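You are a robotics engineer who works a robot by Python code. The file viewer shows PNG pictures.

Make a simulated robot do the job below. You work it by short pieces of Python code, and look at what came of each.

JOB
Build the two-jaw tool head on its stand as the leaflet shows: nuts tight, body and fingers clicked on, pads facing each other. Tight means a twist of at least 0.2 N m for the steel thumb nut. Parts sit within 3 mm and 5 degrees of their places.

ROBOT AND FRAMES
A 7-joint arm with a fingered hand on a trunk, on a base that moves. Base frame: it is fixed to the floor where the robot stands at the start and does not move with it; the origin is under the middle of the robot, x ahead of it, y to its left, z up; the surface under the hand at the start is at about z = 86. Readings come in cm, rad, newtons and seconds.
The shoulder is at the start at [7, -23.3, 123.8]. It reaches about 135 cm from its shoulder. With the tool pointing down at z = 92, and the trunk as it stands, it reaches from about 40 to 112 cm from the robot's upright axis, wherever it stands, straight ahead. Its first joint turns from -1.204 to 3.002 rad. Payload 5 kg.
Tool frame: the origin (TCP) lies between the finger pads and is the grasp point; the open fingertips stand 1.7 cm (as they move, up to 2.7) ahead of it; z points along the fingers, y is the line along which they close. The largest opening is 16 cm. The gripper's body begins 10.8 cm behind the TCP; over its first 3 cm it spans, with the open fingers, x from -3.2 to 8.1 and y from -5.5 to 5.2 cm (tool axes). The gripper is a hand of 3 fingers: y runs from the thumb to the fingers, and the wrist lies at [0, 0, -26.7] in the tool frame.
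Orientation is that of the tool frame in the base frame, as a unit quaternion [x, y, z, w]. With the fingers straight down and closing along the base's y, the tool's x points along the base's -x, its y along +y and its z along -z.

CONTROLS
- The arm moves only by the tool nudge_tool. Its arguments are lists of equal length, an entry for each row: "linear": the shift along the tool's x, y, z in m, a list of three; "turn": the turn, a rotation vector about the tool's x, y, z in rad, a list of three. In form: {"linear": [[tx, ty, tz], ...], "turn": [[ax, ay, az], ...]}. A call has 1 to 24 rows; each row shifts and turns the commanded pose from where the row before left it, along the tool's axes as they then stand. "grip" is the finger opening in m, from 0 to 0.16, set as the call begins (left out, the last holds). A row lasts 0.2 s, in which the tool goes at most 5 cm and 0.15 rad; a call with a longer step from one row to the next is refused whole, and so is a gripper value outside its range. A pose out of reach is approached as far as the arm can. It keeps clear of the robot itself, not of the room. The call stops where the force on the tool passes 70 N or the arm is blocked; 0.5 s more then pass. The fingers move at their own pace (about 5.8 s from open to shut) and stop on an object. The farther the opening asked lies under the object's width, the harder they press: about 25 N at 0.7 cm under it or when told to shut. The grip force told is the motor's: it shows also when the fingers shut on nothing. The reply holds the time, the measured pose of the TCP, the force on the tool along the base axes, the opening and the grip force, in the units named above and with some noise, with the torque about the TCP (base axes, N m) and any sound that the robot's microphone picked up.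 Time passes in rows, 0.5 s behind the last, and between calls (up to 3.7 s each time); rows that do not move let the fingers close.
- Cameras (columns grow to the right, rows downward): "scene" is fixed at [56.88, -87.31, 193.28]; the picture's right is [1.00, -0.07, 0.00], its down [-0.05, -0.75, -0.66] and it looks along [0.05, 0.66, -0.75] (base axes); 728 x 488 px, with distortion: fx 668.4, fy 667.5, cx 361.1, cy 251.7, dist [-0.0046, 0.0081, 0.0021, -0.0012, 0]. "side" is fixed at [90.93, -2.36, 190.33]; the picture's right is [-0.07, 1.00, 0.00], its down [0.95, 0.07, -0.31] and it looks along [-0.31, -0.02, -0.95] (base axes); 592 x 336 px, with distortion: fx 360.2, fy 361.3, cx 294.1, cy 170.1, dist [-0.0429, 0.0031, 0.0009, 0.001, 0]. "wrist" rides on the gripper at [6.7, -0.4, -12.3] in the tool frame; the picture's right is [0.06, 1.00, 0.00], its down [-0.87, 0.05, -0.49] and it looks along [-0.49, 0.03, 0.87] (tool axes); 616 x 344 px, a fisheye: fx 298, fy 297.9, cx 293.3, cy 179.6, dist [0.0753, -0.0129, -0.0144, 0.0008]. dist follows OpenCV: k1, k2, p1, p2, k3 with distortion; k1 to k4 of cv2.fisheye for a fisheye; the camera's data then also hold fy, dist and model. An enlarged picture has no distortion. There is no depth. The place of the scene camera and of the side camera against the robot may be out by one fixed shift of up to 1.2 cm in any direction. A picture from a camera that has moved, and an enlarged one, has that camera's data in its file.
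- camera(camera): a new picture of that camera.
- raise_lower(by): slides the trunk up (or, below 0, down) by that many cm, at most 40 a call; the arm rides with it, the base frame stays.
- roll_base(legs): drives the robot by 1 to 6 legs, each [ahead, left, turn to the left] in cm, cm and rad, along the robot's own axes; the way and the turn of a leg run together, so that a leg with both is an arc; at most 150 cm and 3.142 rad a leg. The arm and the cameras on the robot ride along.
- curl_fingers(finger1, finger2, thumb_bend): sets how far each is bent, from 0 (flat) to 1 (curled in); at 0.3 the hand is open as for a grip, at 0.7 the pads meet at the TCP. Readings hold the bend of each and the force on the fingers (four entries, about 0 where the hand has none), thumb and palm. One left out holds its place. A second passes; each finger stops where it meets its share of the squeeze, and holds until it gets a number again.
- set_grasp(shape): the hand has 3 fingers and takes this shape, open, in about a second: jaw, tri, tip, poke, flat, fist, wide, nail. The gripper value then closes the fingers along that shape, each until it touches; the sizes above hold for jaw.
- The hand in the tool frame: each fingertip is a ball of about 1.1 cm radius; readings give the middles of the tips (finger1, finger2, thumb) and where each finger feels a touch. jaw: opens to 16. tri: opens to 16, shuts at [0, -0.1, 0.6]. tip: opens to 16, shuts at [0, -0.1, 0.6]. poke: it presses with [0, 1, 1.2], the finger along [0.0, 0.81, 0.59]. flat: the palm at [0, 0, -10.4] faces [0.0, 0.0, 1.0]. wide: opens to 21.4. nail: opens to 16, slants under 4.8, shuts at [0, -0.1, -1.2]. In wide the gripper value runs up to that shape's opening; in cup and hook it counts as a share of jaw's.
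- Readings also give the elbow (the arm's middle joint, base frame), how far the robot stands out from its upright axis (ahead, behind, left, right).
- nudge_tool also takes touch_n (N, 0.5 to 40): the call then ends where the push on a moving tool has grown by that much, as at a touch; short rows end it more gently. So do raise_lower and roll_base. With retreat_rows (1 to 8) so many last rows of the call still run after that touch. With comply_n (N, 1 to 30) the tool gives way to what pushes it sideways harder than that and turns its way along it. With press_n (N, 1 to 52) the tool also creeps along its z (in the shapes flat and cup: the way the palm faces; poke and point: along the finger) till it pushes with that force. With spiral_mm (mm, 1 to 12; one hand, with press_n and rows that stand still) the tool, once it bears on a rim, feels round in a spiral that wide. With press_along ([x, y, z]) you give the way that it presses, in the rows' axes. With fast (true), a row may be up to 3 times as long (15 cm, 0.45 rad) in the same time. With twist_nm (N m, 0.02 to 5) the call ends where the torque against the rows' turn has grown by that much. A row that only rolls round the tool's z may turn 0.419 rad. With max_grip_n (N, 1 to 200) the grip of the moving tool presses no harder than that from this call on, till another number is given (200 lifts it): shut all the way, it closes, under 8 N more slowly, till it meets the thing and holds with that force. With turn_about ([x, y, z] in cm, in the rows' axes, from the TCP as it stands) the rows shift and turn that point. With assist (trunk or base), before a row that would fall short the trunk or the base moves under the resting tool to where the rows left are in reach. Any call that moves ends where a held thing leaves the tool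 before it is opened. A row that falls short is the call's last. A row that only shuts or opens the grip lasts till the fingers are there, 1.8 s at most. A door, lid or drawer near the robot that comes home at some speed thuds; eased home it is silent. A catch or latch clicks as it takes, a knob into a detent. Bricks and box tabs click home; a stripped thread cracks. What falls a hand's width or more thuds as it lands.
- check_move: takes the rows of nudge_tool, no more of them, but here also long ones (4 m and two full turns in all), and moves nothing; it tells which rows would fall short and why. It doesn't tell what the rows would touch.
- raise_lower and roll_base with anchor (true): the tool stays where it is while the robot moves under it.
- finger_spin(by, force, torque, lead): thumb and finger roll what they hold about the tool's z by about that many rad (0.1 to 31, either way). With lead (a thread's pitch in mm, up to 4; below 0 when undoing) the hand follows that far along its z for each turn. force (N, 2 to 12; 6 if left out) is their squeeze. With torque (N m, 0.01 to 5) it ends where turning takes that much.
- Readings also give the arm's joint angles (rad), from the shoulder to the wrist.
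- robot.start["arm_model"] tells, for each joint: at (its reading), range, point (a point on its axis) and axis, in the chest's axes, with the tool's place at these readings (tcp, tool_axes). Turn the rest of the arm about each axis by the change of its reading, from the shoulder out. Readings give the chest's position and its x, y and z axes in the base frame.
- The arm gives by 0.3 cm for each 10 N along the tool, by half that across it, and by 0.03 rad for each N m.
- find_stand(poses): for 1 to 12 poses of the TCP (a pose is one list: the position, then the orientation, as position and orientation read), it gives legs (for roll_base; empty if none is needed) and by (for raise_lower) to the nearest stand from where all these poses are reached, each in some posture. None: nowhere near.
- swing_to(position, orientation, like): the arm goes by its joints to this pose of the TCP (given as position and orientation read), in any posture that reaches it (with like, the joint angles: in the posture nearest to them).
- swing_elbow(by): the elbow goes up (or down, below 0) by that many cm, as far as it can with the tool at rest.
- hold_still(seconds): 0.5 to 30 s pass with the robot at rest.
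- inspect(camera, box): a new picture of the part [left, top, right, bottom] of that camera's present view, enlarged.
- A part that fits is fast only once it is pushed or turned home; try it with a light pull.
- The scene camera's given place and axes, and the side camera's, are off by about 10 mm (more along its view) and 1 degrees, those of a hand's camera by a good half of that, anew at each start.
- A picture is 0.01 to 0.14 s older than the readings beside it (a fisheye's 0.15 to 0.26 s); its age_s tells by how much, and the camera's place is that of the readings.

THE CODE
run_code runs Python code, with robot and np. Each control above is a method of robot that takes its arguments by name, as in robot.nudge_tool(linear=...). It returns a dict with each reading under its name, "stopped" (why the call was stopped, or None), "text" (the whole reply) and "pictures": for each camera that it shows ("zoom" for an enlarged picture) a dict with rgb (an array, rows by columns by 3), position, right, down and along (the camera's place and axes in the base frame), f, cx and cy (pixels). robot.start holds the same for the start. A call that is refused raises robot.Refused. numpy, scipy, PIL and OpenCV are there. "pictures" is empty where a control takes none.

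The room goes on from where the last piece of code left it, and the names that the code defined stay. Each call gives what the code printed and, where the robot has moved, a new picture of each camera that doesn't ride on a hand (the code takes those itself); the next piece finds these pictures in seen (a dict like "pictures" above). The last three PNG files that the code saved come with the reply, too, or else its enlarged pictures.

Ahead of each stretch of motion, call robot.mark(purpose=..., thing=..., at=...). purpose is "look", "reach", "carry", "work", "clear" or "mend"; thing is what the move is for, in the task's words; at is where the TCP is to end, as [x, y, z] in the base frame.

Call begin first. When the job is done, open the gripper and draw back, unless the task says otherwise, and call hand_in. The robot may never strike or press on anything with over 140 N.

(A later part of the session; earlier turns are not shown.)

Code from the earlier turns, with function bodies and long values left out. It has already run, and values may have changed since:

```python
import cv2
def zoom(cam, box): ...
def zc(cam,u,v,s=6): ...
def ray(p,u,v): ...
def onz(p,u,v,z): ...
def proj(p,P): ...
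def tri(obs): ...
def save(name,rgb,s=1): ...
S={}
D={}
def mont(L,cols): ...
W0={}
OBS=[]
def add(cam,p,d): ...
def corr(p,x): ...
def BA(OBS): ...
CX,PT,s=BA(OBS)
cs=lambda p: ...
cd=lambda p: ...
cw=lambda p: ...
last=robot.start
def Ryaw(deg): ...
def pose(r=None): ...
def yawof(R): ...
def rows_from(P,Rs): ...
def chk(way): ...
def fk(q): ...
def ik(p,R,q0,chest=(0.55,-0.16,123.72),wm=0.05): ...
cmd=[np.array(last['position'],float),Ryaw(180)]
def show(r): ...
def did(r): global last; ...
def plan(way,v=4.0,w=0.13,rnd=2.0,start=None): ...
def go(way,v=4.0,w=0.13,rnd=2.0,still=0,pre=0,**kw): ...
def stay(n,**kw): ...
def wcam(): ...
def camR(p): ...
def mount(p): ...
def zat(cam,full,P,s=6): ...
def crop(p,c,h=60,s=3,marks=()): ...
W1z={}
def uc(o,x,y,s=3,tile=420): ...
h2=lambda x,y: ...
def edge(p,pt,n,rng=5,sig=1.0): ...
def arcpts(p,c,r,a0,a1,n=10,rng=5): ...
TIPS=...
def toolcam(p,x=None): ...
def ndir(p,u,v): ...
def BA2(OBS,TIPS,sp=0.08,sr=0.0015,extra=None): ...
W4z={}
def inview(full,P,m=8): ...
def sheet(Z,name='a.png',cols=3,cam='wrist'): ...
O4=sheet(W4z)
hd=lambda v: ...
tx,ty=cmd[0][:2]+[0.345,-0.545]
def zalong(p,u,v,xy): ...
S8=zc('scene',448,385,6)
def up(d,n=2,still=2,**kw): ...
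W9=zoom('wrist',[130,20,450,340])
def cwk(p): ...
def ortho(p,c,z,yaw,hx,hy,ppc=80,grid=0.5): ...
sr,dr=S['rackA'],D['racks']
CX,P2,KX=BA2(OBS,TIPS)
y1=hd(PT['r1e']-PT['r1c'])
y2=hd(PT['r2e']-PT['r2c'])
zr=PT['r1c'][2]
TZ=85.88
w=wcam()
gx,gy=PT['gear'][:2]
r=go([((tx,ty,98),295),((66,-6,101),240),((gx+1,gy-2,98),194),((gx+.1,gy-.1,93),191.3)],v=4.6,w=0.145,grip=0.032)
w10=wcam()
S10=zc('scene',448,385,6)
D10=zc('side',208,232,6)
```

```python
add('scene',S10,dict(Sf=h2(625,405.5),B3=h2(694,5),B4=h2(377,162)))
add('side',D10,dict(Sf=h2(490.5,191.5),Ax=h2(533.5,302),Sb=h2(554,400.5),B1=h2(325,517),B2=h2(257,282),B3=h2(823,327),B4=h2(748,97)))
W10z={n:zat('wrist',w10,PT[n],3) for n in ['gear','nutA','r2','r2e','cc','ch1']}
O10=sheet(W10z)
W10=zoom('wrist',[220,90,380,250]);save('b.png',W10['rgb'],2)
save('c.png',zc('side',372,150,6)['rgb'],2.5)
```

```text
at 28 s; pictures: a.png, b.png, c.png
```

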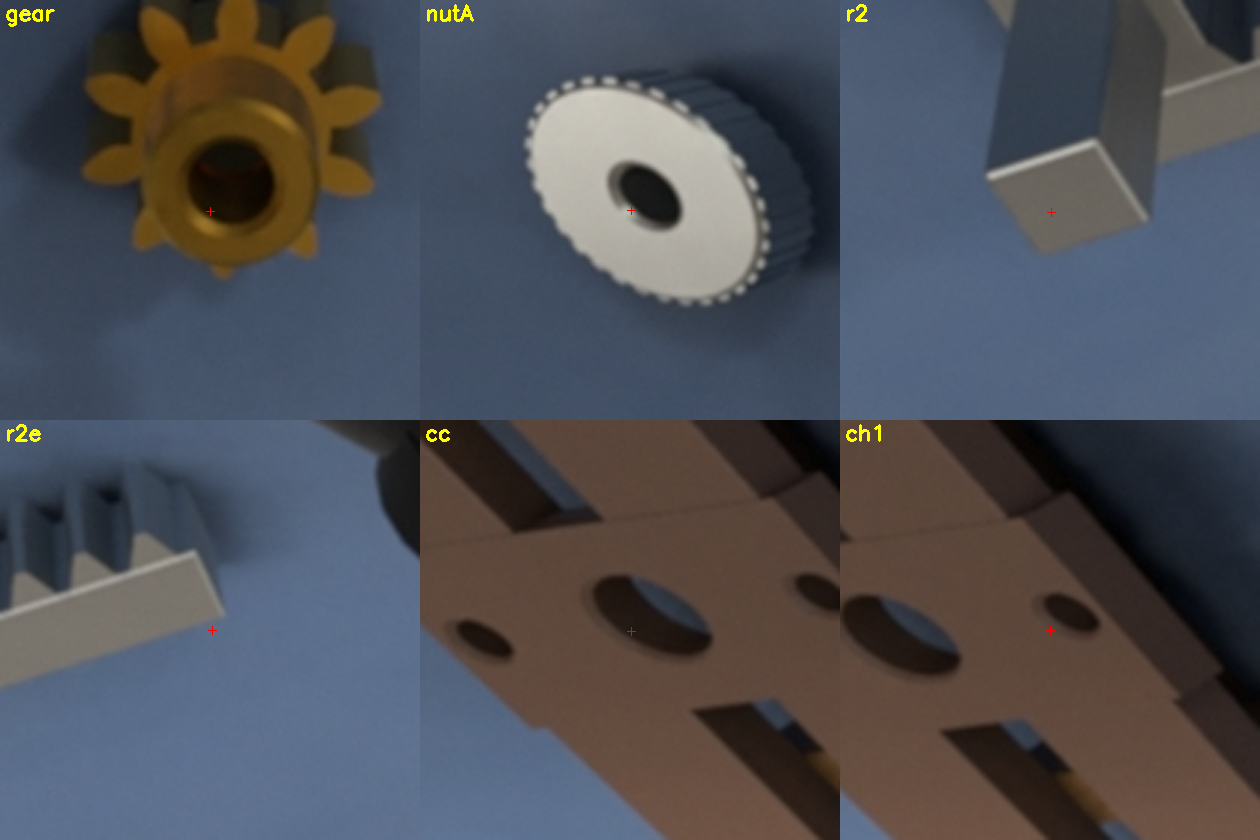

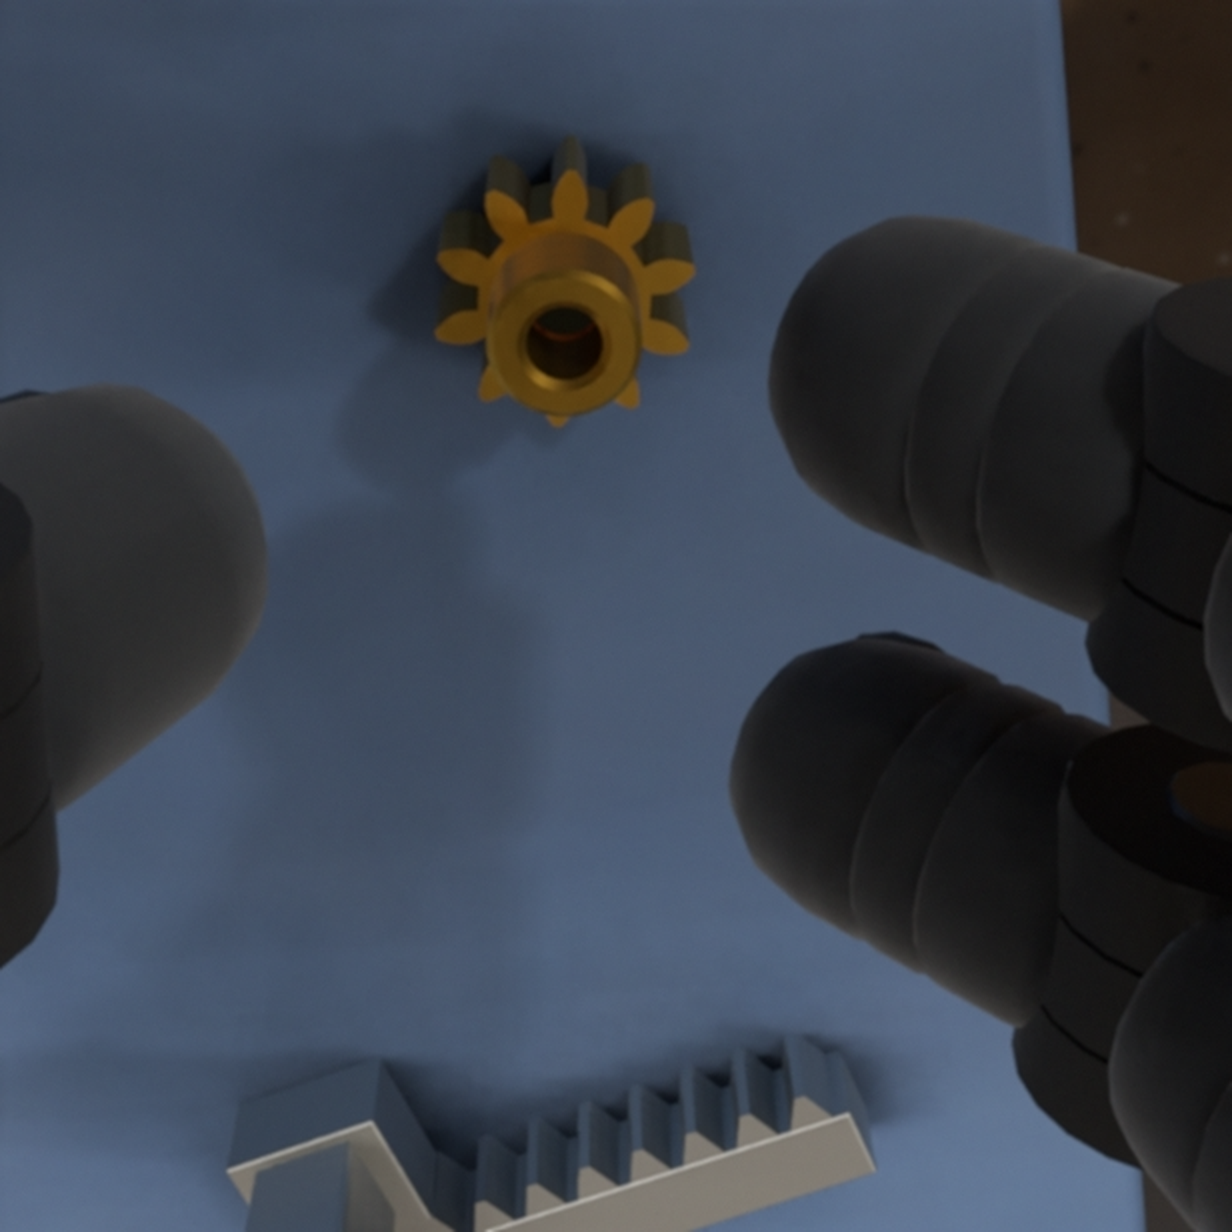

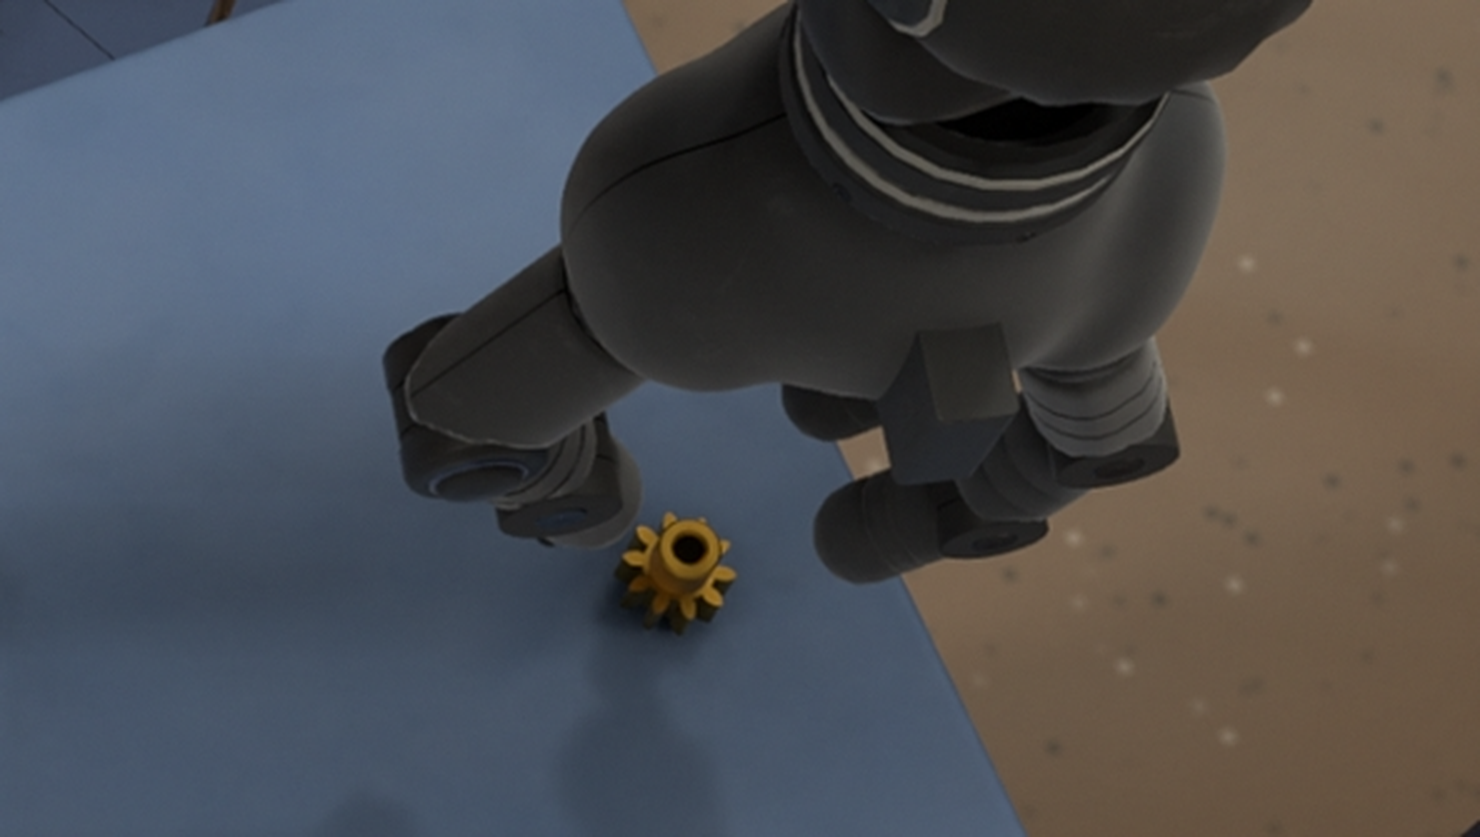

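```python
for n,xy in dict(gear=(229.5,185),nutA=(645,196),r2=(1069,199),r2e=(226,617),cc=(650,618),ch1=(1067,616)).items():
    add('wrist',W10z[n],{n:uc(O10[n],*xy)})
OBS[:]=[o for o in OBS if o[2]!='r2d']
T10=[(W10,arcpts(W10,(467,191),82,140,275,12,6),np.array([1.5,2.61,.56]),1.0),(W10,arcpts(W10,(436,391),71,140,255,12,6),np.array([-1.5,2.61,.56]),1.0),(W10,arcpts(W10,(46,280),87,-85,45,12,6),np.array([0,-2.69,.49]),1.1)]
TIPS=[(a,b,c,r-0.1) for a,b,c,r in TIPS]+T10
CX,P2,KX=BA2(OBS,TIPS);PT.update(P2);print(CX);print(np.array(list(KX.values())))
def tipfit(T):
  for p,pts,c,R in T:
    tc=toolcam(p);dd=np.array([ray(tc,*u)[1] for u in pts])
    n=np.linalg.lstsq(dd,np.ones(len(dd)),rcond=None)[0];ca=1/np.linalg.norm(n);n*=ca
    dist=np.linalg.norm(c-tc['position'])
    print('centre',tc['position']+n*dist,'radius',dist*np.sqrt(1-ca*ca),c)
tipfit(TIPS)
def toolpose(q):
    tc=toolcam(q);R=camR(q)@camR(tc).T;return q['position']-R@tc['position'],R
t,R=toolpose(cwk(W10));print('tool',t,yawof(R),R[:,2],last['position'],cmd[0])
print('gear in tool',R.T@(PT['gear']-t))
for n in ['gear','Ax','Sf','Sb','B1','B2','B3','B4','nutA','nutB','r1','r2','r1c','r2c']:print(n,PT[n])
```

```text
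rms 0.723178163316537 [('side', 'r1', np.float64(1.9)), ('wrist', 'b4', np.float64(1.8)), ('scene', 'ch2', np.float64(1.7)), ('scene', 'r2', np.float64(1.7)), ('side', 'r1c', np.float64(1.7))]
{'scene': array([ 0.336, -1.526, -1.344,  0.001,  0.006,  0.003]), 'side': array([ 0.753, -0.874, -1.453, -0.005,  0.   , -0.003]), 'wrist': array([ 0.296,  0.245, -0.242, -0.007,  0.001,  0.008])}
[[-0.081  0.095 -0.    -0.    -0.001 -0.   ]
 [-0.033  0.066 -0.067 -0.001 -0.001  0.   ]
 [ 0.071 -0.04  -0.035  0.     0.003  0.002]
 [-0.092 -0.046  0.146 -0.    -0.     0.   ]
 [ 0.089 -0.057 -0.051 -0.     0.    -0.   ]
 [ 0.024  0.035 -0.024  0.001  0.    -0.001]
 [-0.044 -0.048  0.097 -0.    -0.001 -0.   ]]
centre [1.522 5.471 0.629] radius 0.9692620413774623 [1.5  5.52 0.6 ]
centre [-1.538  5.547  0.565] radius 1.042280367689039 [-1.5   5.52  0.6 ]
centre [-0.039 -5.678  0.481] radius 1.156637657665695 [ 0.   -5.68  0.5 ]
centre [1.52  2.588 0.572] radius 1.0055710560430449 [1.5  2.61 0.56]
centre [-1.517  2.636  0.544] radius 1.0109299810806596 [-1.5   2.61  0.56]
centre [-0.032 -2.798  0.452] radius 1.1708265421121213 [ 0.   -2.69  0.49]
tool [52.397 18.332 92.873] 191.43224560878906 [-0.004 -0.004 -1.   ] [52.21, 18.74, 92.86] [52.492 18.522 93.   ]
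gear in tool [0.017 0.37  4.701]
gear [52.287 18.672 88.171]
Ax [ 77.931 -27.552  93.234]
Sf [ 75.622 -28.626  94.277]
Sb [ 80.247 -26.47   94.299]
B1 [ 83.08  -31.723  92.721]
B2 [ 77.874 -34.179  92.766]
B3 [ 78.006 -20.916  92.75 ]
B4 [ 72.787 -23.366  92.795]
nutA [53.888  2.641 87.4  ]
nutB [79.093 -5.298 87.434]
r1 [64.65   5.721 89.685]
r2 [62.855 18.731 89.578]
r1c [66.433  4.128 87.067]
r2c [65.106 19.39  87.137]
at 28 s; pictures: none, as the robot has not moved
```

```python
def rel(d,**kw): return go([(cmd[0]+cmd[1]@np.array(d,float),None)],**kw)
robot.mark(purpose='reach',thing='pinion',at=[52.3,18.5,87.75])
r=rel([0.02,0.1,5.1],v=1.8,still=2)
W11=zoom('wrist',[220,90,380,250])
if abs(r['mean force'][2])<2:
    r=stay(1,grip=0.0,max_grip_n=8)
W12=zoom('wrist',[220,90,380,250])
save('b.png',mont([W11['rgb'],W12['rgb']],2),1.3)
save('c.png',mont([zc('side',372,155,6)['rgb'],zc('scene',302,210,6)['rgb']],2),1.2)
```

```text
t 29.2 pos [52.19, 18.7, 87.82] yaw 191.48 z [-0.004 -0.004] F [-0.5, -0.3, 0.1] T [-0.01, 0.01, 0.0] gap 3.2 gf 0.0 STOP: None
    {'mean force': [0.1, 0.04, -0.06], 'finger forces': [0.0, 0.0, 0.0, 0.0, 0.1, 0.1], 'fingertips': [[1.57, 2.64, 0.54], [-1.52, 2.59, 0.57], [0.01, -2.69, 0.49]], 'joint angles': [1.876, 0.003, -1.866, 2.012, -1.182, 0.155, 1.792], "joints allow a turn about the tool's z of": [1.222, -4.887]}
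t 30.9 pos [52.17, 18.67, 87.93] yaw 191.48 z [-0.004 -0.002] F [0.7, -0.3, 2.1] T [0.02, 0.01, 0.0] gap 1.2 gf 8.5 STOP: None
    {'mean force': [-0.16, 0.31, 0.35], 'finger forces': [3.4, 4.2, 0.0, 0.0, 6.5, 0.1], 'fingertips': [[1.54, 1.45, 0.67], [-1.48, 1.58, 0.57], [-0.02, -1.72, 0.43]], 'touch': [[0.73, 0.99, 0.77], [-1.08, 0.91, 0.82], [-0.04, -0.95, 0.77]], 'joint angles': [1.876, 0.005, -1.866, 2.014, -1.182, 0.155, 1.792], "joints allow a turn about the tool's z of": [1.222, -4.887]}
at 31 s; pictures: scene, side, b.png, c.png
```

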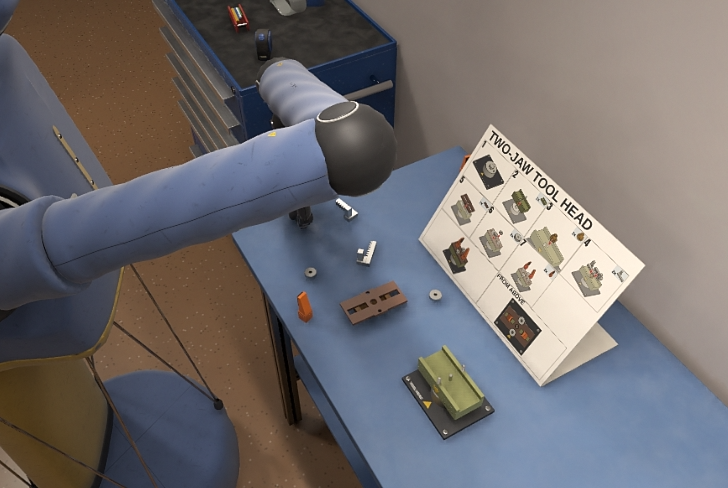

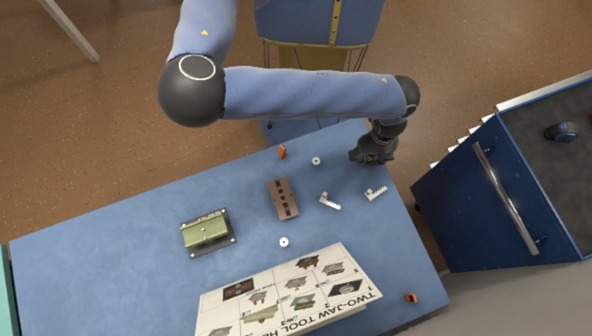

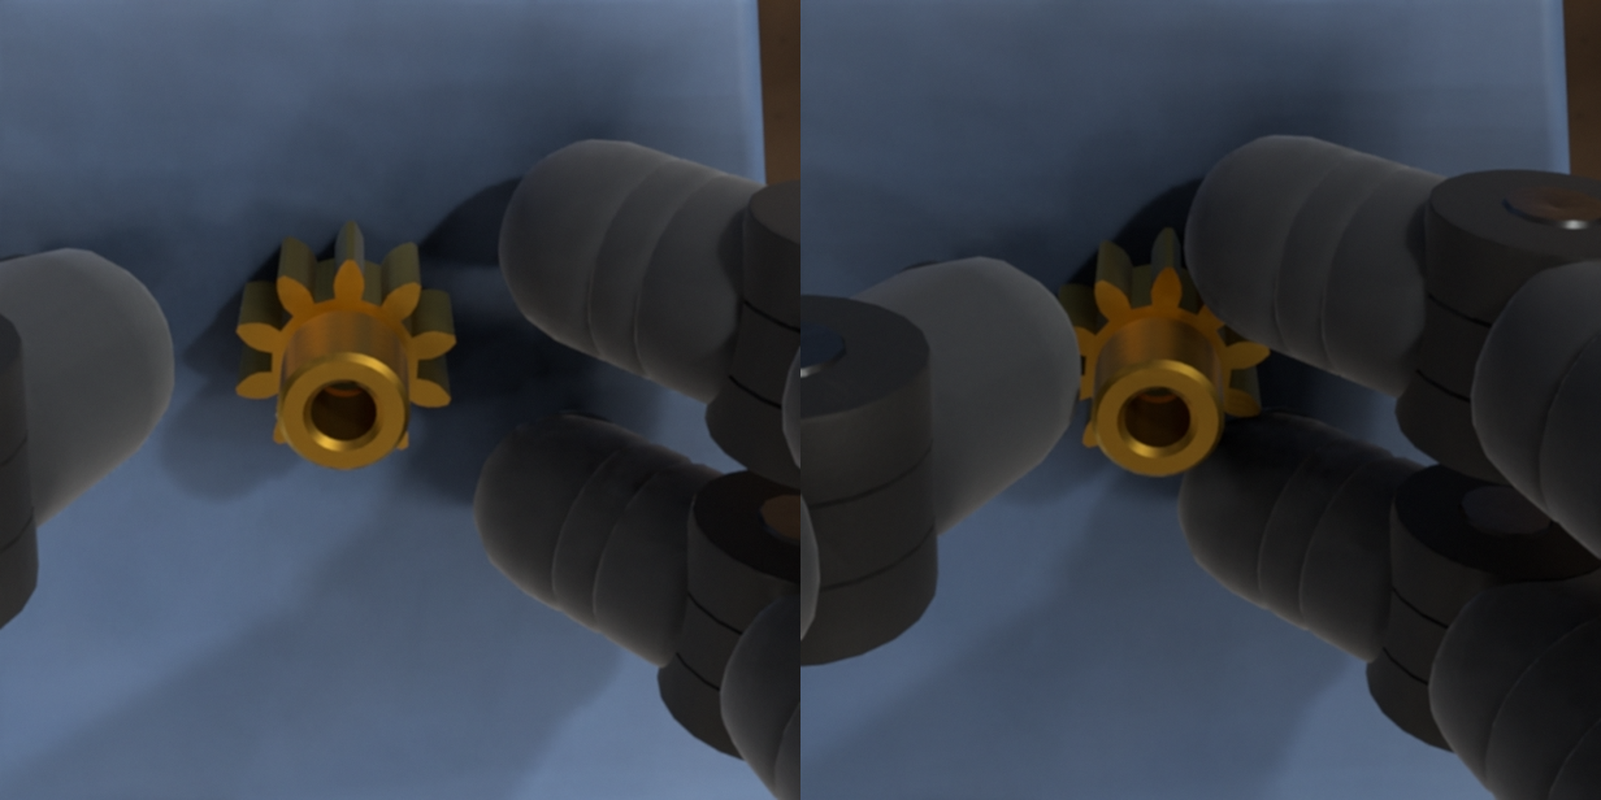

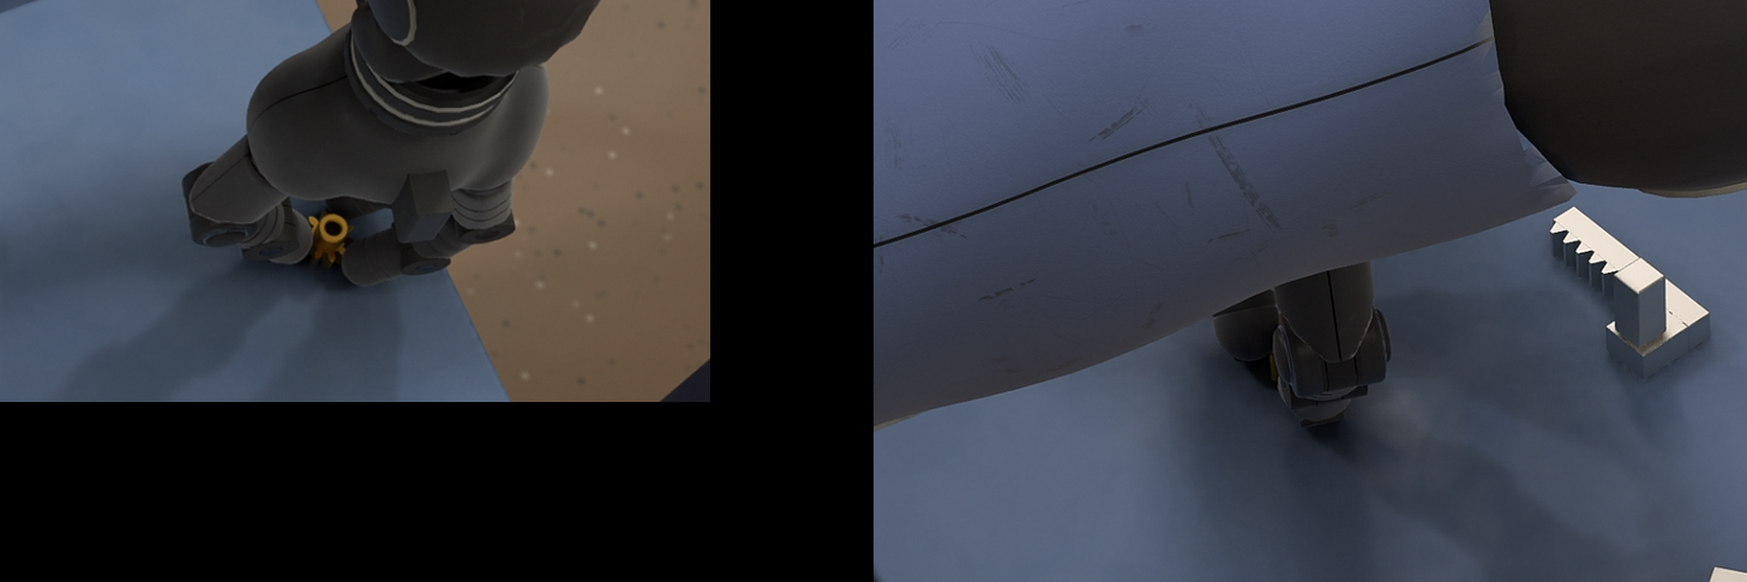

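```python
robot.mark(purpose='carry',thing='pinion',at=[78.1,-27.9,94.1])
r=rel([0,0,-2.0],v=0.9)
W13=zoom('wrist',[220,90,380,250])
if r['finger_gap']>0.9 and not r['stopped']:
    r=go([((53.5,16.5,98.5),192),((76.5,-25,100),204),((78.25,-27.85,97.0),205.05)],v=4.6)
    w14=wcam();mount(w14)
    W14=zoom('wrist',[220,90,380,250]);S14=zc('scene',448,375,6);D14=zc('side',205,230,6)
    save('a.png',mont([S14['rgb'],D14['rgb']],2),1.3)
    save('b.png',W14['rgb'],2);save('c.png',w14['rgb'],2)
else: save('b.png',W13['rgb'],2)
```

```text
t 32.2 pos [52.29, 18.72, 89.86] yaw 191.48 z [-0.004 -0.002] F [0.2, -0.5, -1.1] T [-0.02, -0.01, -0.02] gap 0.01 gf 1.0 STOP: stopped in row 4: the held thing left the tool; the commanded pose is now the measured one
    {'finger forces': [0.0, 0.0, 0.0, 0.0, 0.0, 0.0], 'fingertips': [[1.45, 0.94, 0.58], [-1.56, 0.93, 0.56], [0.06, -0.98, 0.4]], 'joint angles': [1.897, 0.012, -1.841, 2.018, -1.196, 0.183, 1.794], "joints allow a turn about the tool's z of": [1.222, -4.887], 'stopped in row 4': 'the held thing left the tool; the commanded pose is now the measured one'}
at 32 s; pictures: scene, side, b.png
```

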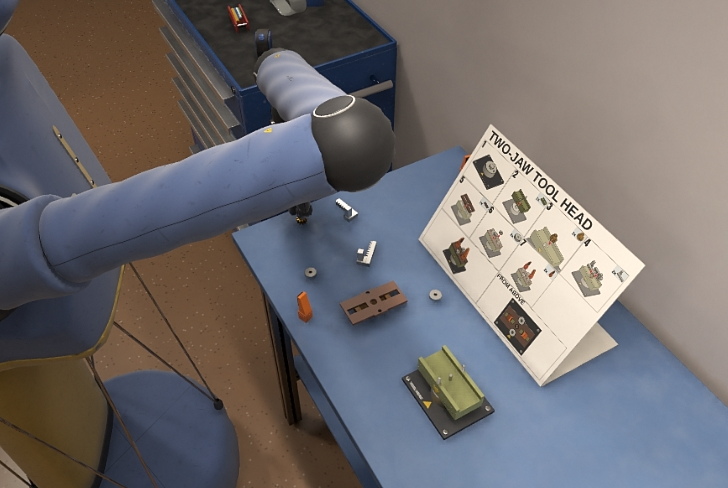

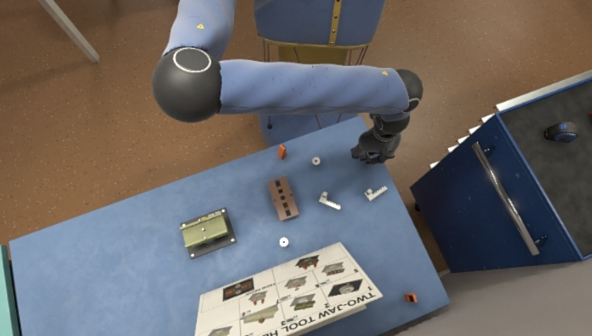

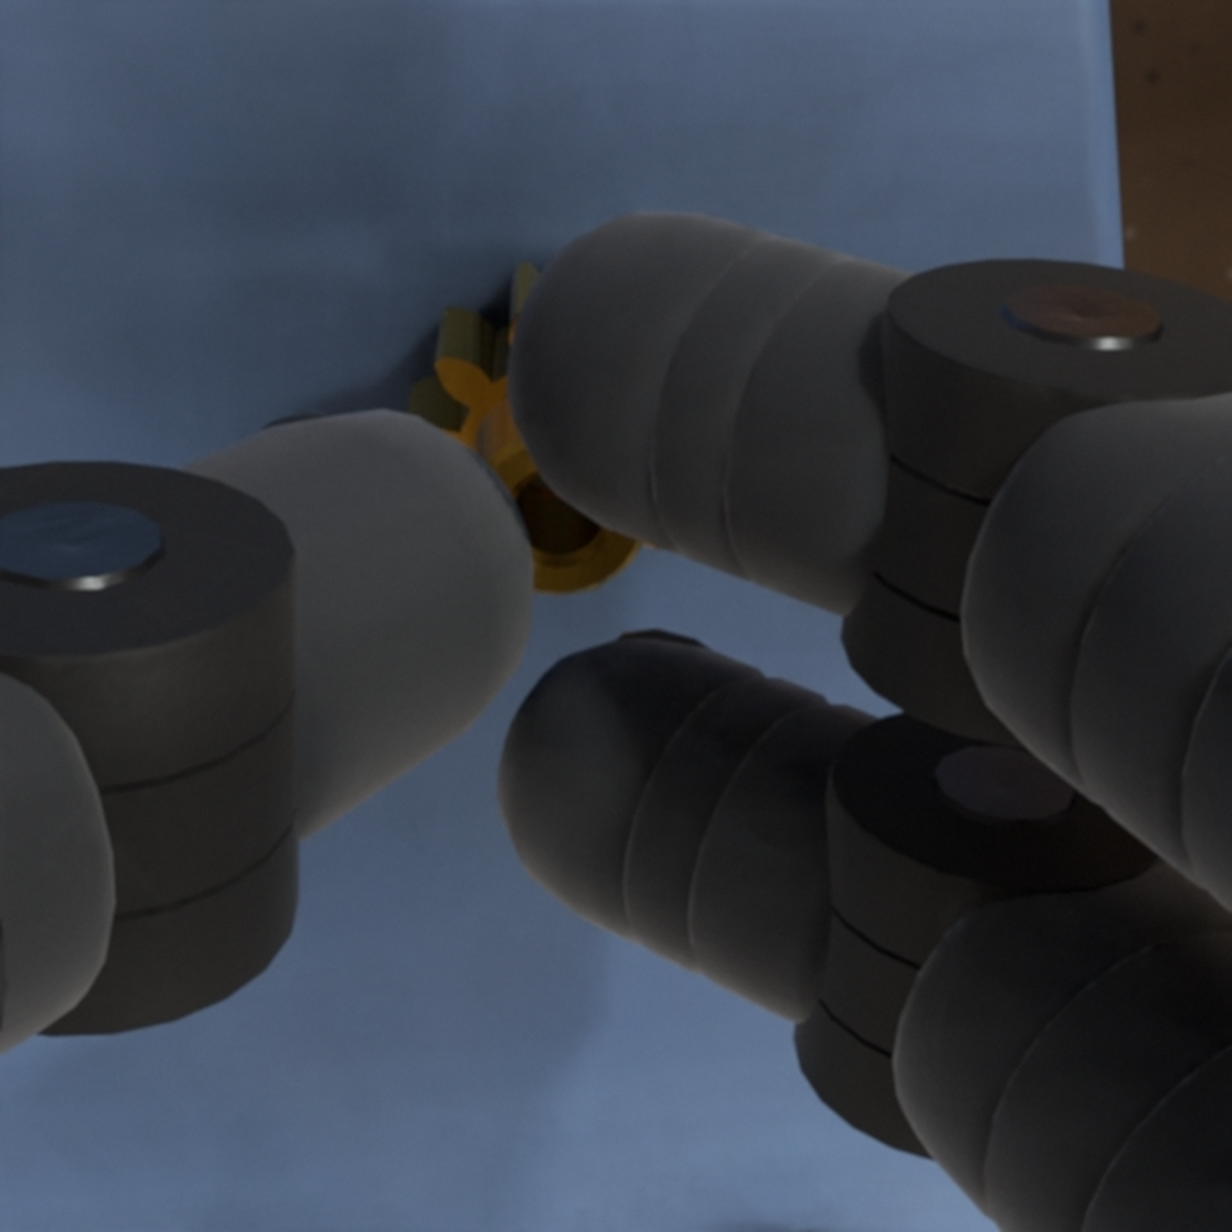

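```python
robot.mark(purpose='mend',thing='pinion',at=[52.3,18.6,87.5])
r=stay(1,grip=0.03)
W13=zoom('wrist',[220,90,380,250]);mount(W13)
save('b.png',mont([W12['rgb'],W13['rgb']],2),1.3)
Sg=zc('scene',305,245,6);Dg=zc('side',372,155,6)
save('c.png',mont([Dg['rgb'],Sg['rgb']],2),1.2)
print(W13['f'],W13['cx'],W13['cy'])
```

```text
t 33.1 pos [52.28, 18.72, 89.86] yaw 191.48 z [-0.004 -0.002] F [-0.9, 0.4, 1.2] T [0.0, 0.0, 0.0] gap 2.94 gf 0.1 STOP: None
    {'mean force': [-0.05, -0.17, -0.1], 'finger forces': [0.0, 0.0, 0.0, 0.1, 0.0, 0.0], 'fingertips': [[1.48, 2.43, 0.67], [-1.57, 2.44, 0.58], [0.0, -2.68, 0.51]], 'joint angles': [1.897, 0.012, -1.841, 2.018, -1.196, 0.183, 1.794], "joints allow a turn about the tool's z of": [1.222, -4.887]}
mount [  6.744  -0.416 -12.281] [-0.411 -0.386  1.474]  vs cmd [  6.754  -0.414 -12.281] [-0.411 -0.386  1.474]
1098.6 281.1 346.3
at 33 s; pictures: scene, side, b.png, c.png
```

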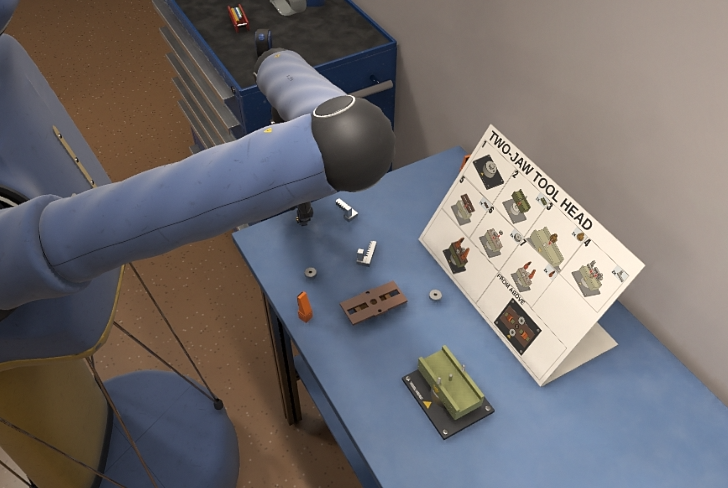

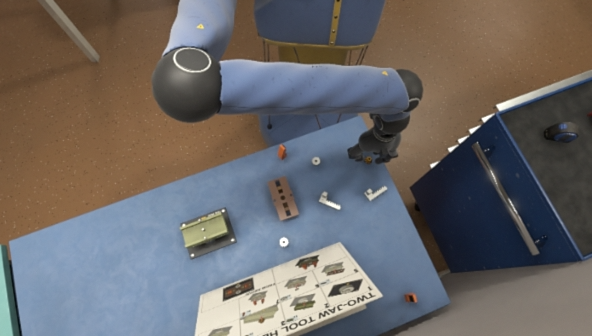

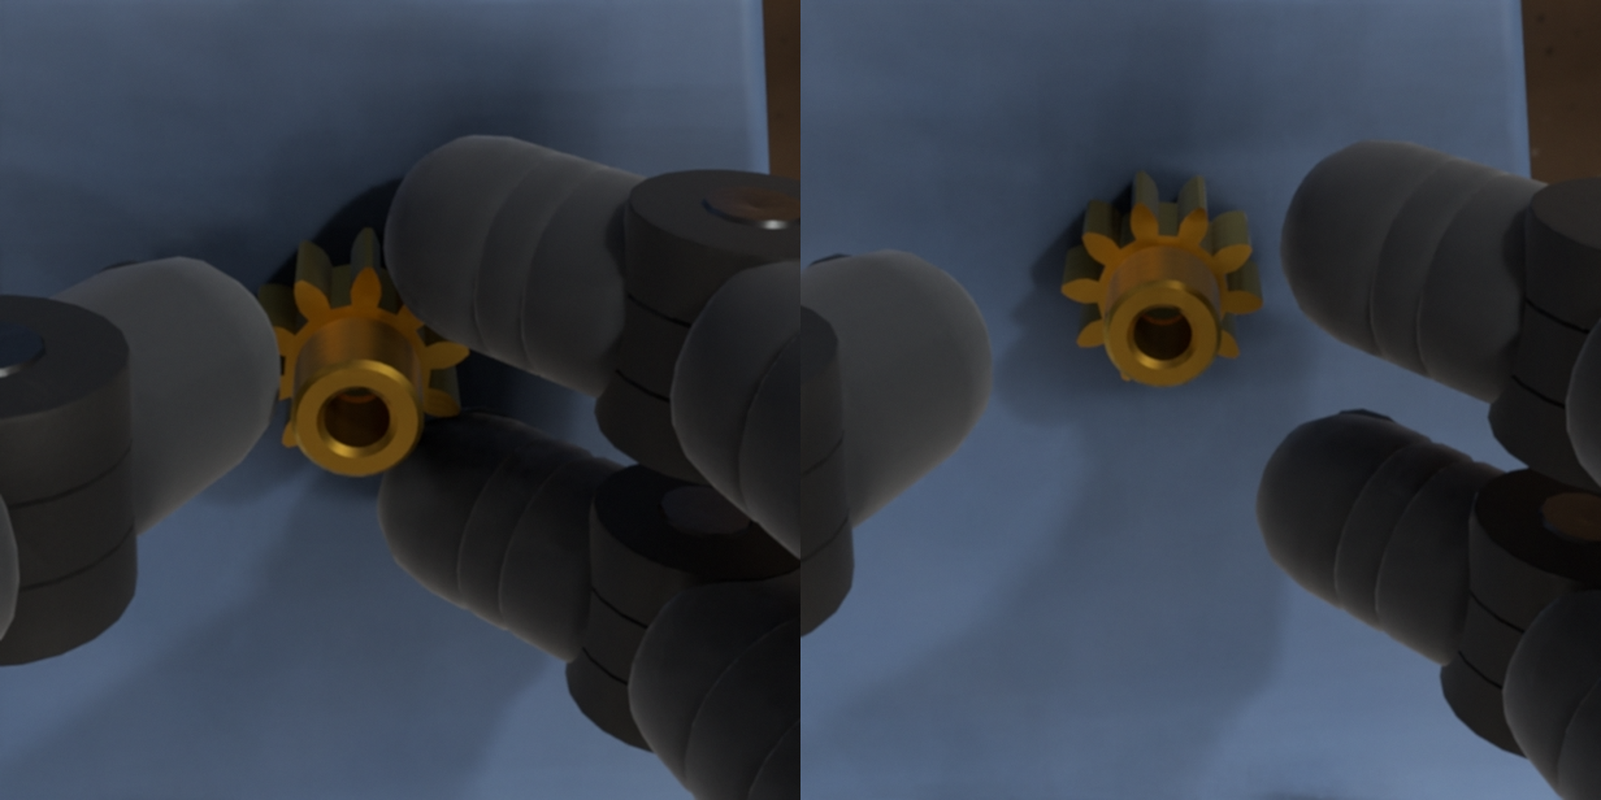

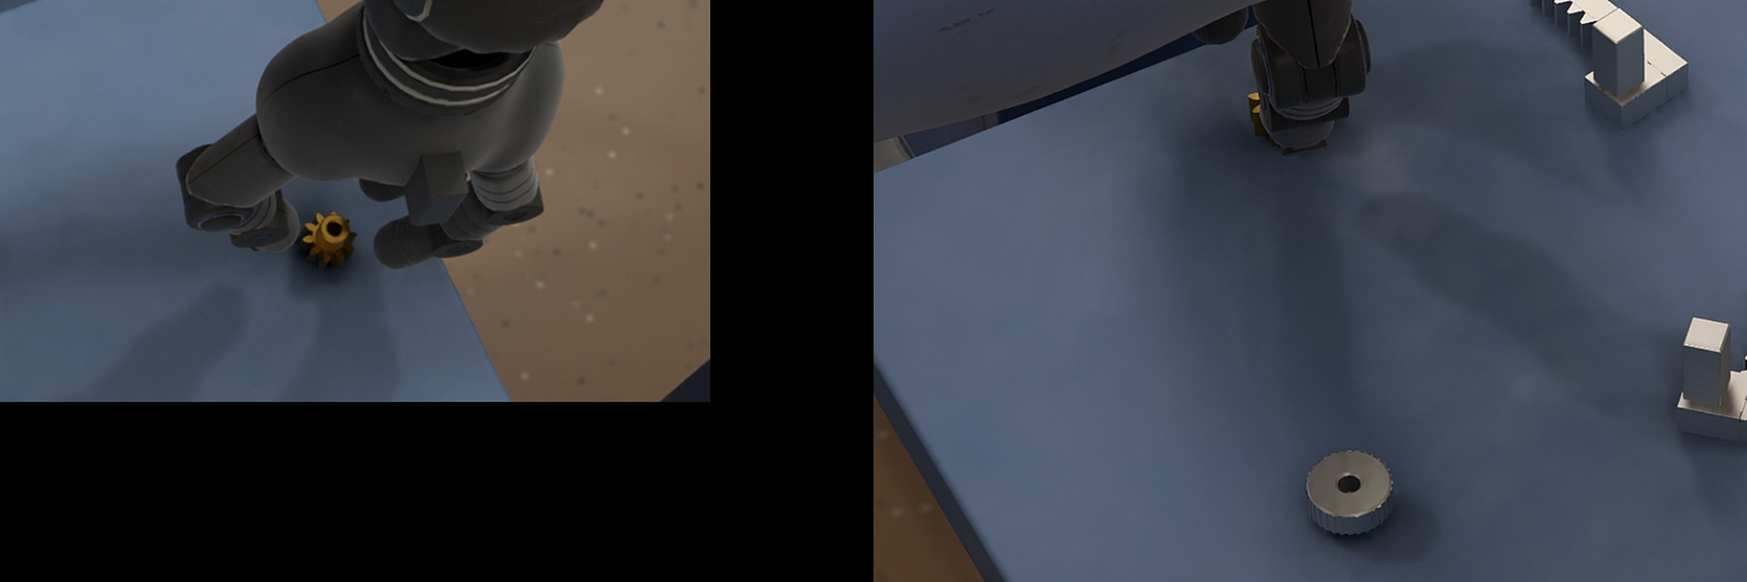

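```python
def intool(p,u,v,z): return onz(toolcam(p),u,v,z)
g=intool(W13,(1162-800.8)/1.3,333/1.3,1.70);print(g,intool(W12,357/1.3,418/1.3,-0.3),intool(W11,344/1.3,411/1.3,-0.36))
robot.mark(purpose='mend',thing='pinion',at=[52.3,18.6,87.5])
r=rel([g[0],g[1]-0.33,1.7],v=1.0)
r=rel([0,0,0.9],v=0.15,touch_n=2.5)
print(r['text'])
W14=zoom('wrist',[220,90,380,250]);save('b.png',W14['rgb'],1.3)
```

```text
[-0.104  0.31   1.7  ] [-0.086  0.263 -0.3  ] [ 0.017  0.131 -0.36 ]
t 34.4 pos [52.35, 18.89, 88.3] yaw 191.48 z [-0.004 -0.004] F [-0.7, 0.2, 0.1] T [-0.01, 0.0, -0.01] gap 2.98 gf 0.0 STOP: None
    {'finger forces': [0.0, 0.1, 0.0, 0.0, 0.0, 0.1], 'fingertips': [[1.48, 2.43, 0.67], [-1.57, 2.44, 0.58], [0.0, -2.68, 0.51]], 'joint angles': [1.874, 0.007, -1.859, 2.012, -1.19, 0.159, 1.789], "joints allow a turn about the tool's z of": [1.222, -4.887]}
t 35.8 pos [52.33, 18.82, 87.85] yaw 191.48 z [-0.004 -0.002] F [-0.9, 0.2, 0.0] T [0.02, 0.02, -0.02] gap 3.01 gf 0.0 STOP: stopped in row 5: the force on the tool changed by as much as was asked; the commanded pose now lies on the row's line, as far along as the tool got
    {'finger forces': [0.0, 0.3, 0.0, 0.0, 0.0, 0.0], 'fingertips': [[1.48, 2.43, 0.67], [-1.57, 2.44, 0.58], [0.0, -2.68, 0.51]], 'touch': [None, [-2.11, 2.4, 1.86], None], 'joint angles': [1.871, 0.005, -1.861, 2.011, -1.189, 0.154, 1.789], "joints allow a turn about the tool's z of": [1.222, -4.887], 'stopped in row 5': "the force on the tool changed by as much as was asked; the commanded pose now lies on the row's line, as far along as the tool got"}
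time: 35.8
position: [52.33, 18.82, 87.85]
orientation: [-0.1, 0.995, -0.001, -0.002]
wrist_force: [-0.9, 0.2, 0.0]
torque: [0.02, 0.02, -0.02]
finger_gap: 3.01
gripper_force: 0.0
shape: tip
bend: [0.63, 0.63, 0.62]
finger forces: [0.0, 0.3, 0.0, 0.0, 0.0, 0.0]
fingertips: [[1.48, 2.43, 0.67], [-1.57, 2.44, 0.58], [0.0, -2.68, 0.51]]
touch: [-, [-2.11, 2.4, 1.86], -]
joint angles: [1.871, 0.005, -1.861, 2.011, -1.189, 0.154, 1.789]
elbow: [61.1, -20.15, 139.35]
joints allow a turn about the tool's z of: [1.222, -4.887]
trunk travel left (down, up): [-62.7, 31.3]
robot x, y, heading: [0.09, 0.19, 0.002]
stands out: [70.6, 28.0, 28.0, 31.0]
chest position: [0.67, -0.23, 123.69]
chest axes: [[1.0, 0.0, -0.0045], [0.0, 1.0, 0.0011], [0.0045, -0.0011, 1.0]]
stopped in row 5: the force on the tool changed by as much as was asked; the commanded pose now lies on the row's line, as far along as the tool got
at 36 s; pictures: scene, side, b.png
```

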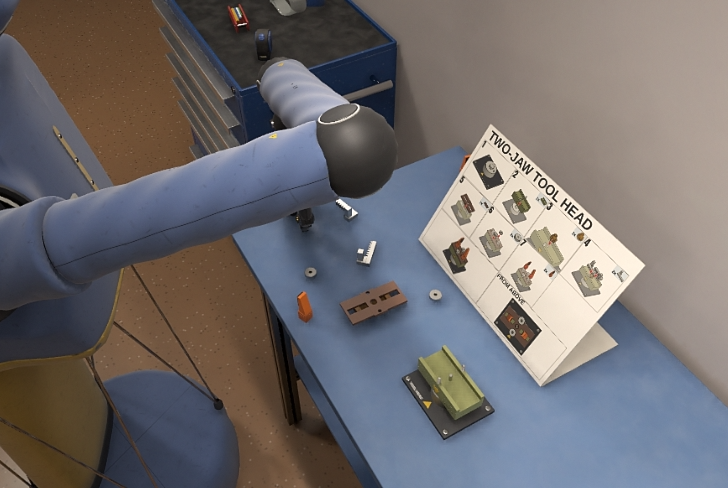

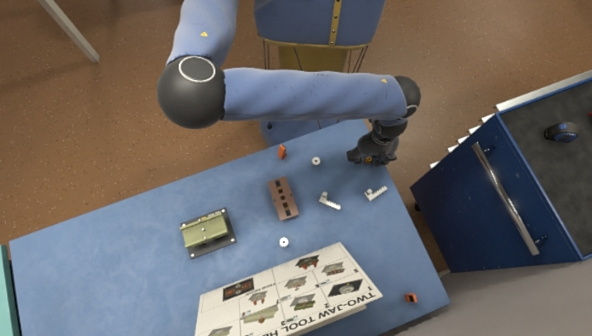

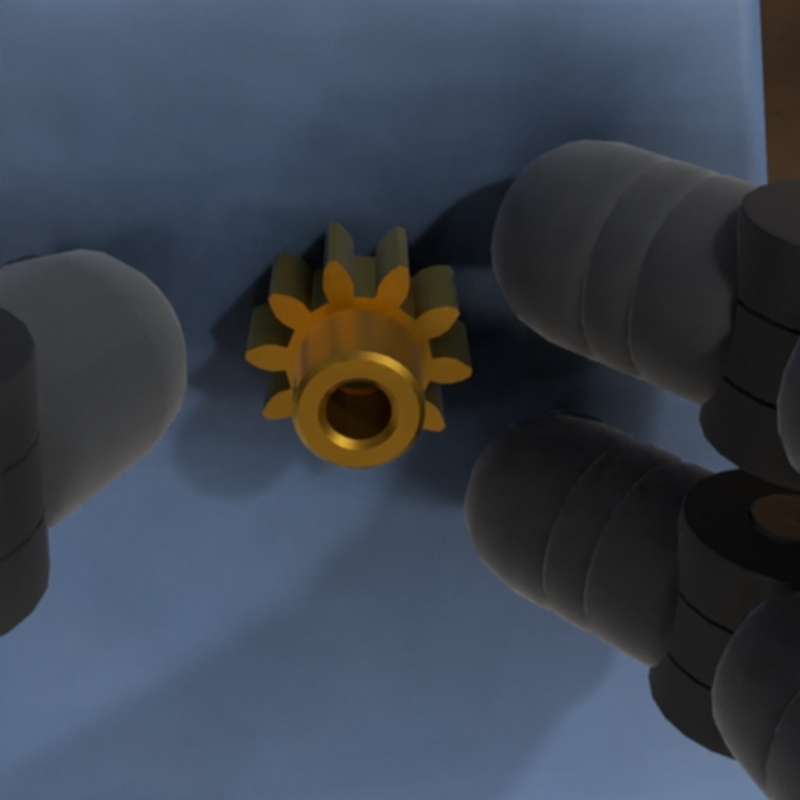

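```python
robot.mark(purpose='mend',thing='pinion',at=[52.3,18.8,86.5])
r=rel([0,0,-1.5],v=1.5)
r=did(robot.set_grasp(shape='nail'))
r=stay(1,grip=0.034)
for i in range(2):
    if r['finger_gap']>3.7: r=stay(1,grip=0.034)
print(r['text'])
W15=zoom('wrist',[200,90,400,290]);save('b.png',W15['rgb'],2)
save('c.png',mont([zc('side',372,155,6)['rgb'],zc('scene',302,210,6)['rgb']],2),1.2)
```

```text
t 36.9 pos [52.28, 18.72, 89.4] yaw 191.48 z [-0.004 -0.002] F [-0.2, -0.4, 0.3] T [0.0, -0.03, -0.02] gap 3.01 gf 0.0 STOP: None
    {'finger forces': [0.0, 0.0, 0.0, 0.0, 0.0, 0.0], 'fingertips': [[1.48, 2.43, 0.67], [-1.57, 2.44, 0.58], [0.0, -2.68, 0.51]], 'joint angles': [1.887, 0.012, -1.843, 2.014, -1.199, 0.173, 1.791], "joints allow a turn about the tool's z of": [1.222, -4.887]}
t 37.8 pos [52.28, 18.73, 89.43] yaw 191.48 z [-0.004 -0.002] F [0.4, 0.1, -0.1] T [-0.04, 0.04, 0.0] gap 15.96 gf 0.1 STOP: None
    {'finger forces': [0.1, 0.1, 0.0, 0.1, 0.0, 0.0], 'fingertips': [[1.53, 8.82, 0.72], [-1.52, 8.67, 0.81], [0.07, -9.02, 0.56]], 'joint angles': [1.887, 0.012, -1.843, 2.014, -1.199, 0.175, 1.791]}
t 40.5 pos [52.28, 18.73, 89.43] yaw 191.48 z [-0.004 -0.002] F [-0.6, -0.1, 0.0] T [0.0, 0.0, -0.03] gap 3.45 gf 0.1 STOP: None
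    {'mean force': [0.02, 0.05, 0.02], 'finger forces': [0.0, 0.1, 0.0, 0.1, 0.0, 0.0], 'fingertips': [[1.56, 2.69, -1.14], [-1.5, 2.75, -1.14], [-0.07, -2.96, -1.31]], 'joint angles': [1.887, 0.012, -1.843, 2.014, -1.199, 0.175, 1.791], "joints allow a turn about the tool's z of": [1.222, -4.887]}
time: 40.5
position: [52.28, 18.73, 89.43]
orientation: [-0.1, 0.995, -0.001, -0.002]
wrist_force: [-0.6, -0.1, 0.0]
mean force: [0.02, 0.05, 0.02]
torque: [0.0, 0.0, -0.03]
finger_gap: 3.45
gripper_force: 0.1
shape: nail
bend: [0.67, 0.67, 0.52]
finger forces: [0.0, 0.1, 0.0, 0.1, 0.0, 0.0]
fingertips: [[1.56, 2.69, -1.14], [-1.5, 2.75, -1.14], [-0.07, -2.96, -1.31]]
joint angles: [1.887, 0.012, -1.843, 2.014, -1.199, 0.175, 1.791]
elbow: [60.61, -20.24, 140.23]
joints allow a turn about the tool's z of: [1.222, -4.887]
trunk travel left (down, up): [-62.7, 31.3]
robot x, y, heading: [0.09, 0.19, 0.002]
stands out: [70.4, 28.0, 28.0, 31.1]
chest position: [0.67, -0.24, 123.69]
chest axes: [[1.0, 0.0, -0.0044], [0.0, 1.0, 0.0011], [0.0044, -0.0011, 1.0]]
at 41 s; pictures: scene, side, b.png, c.png
```

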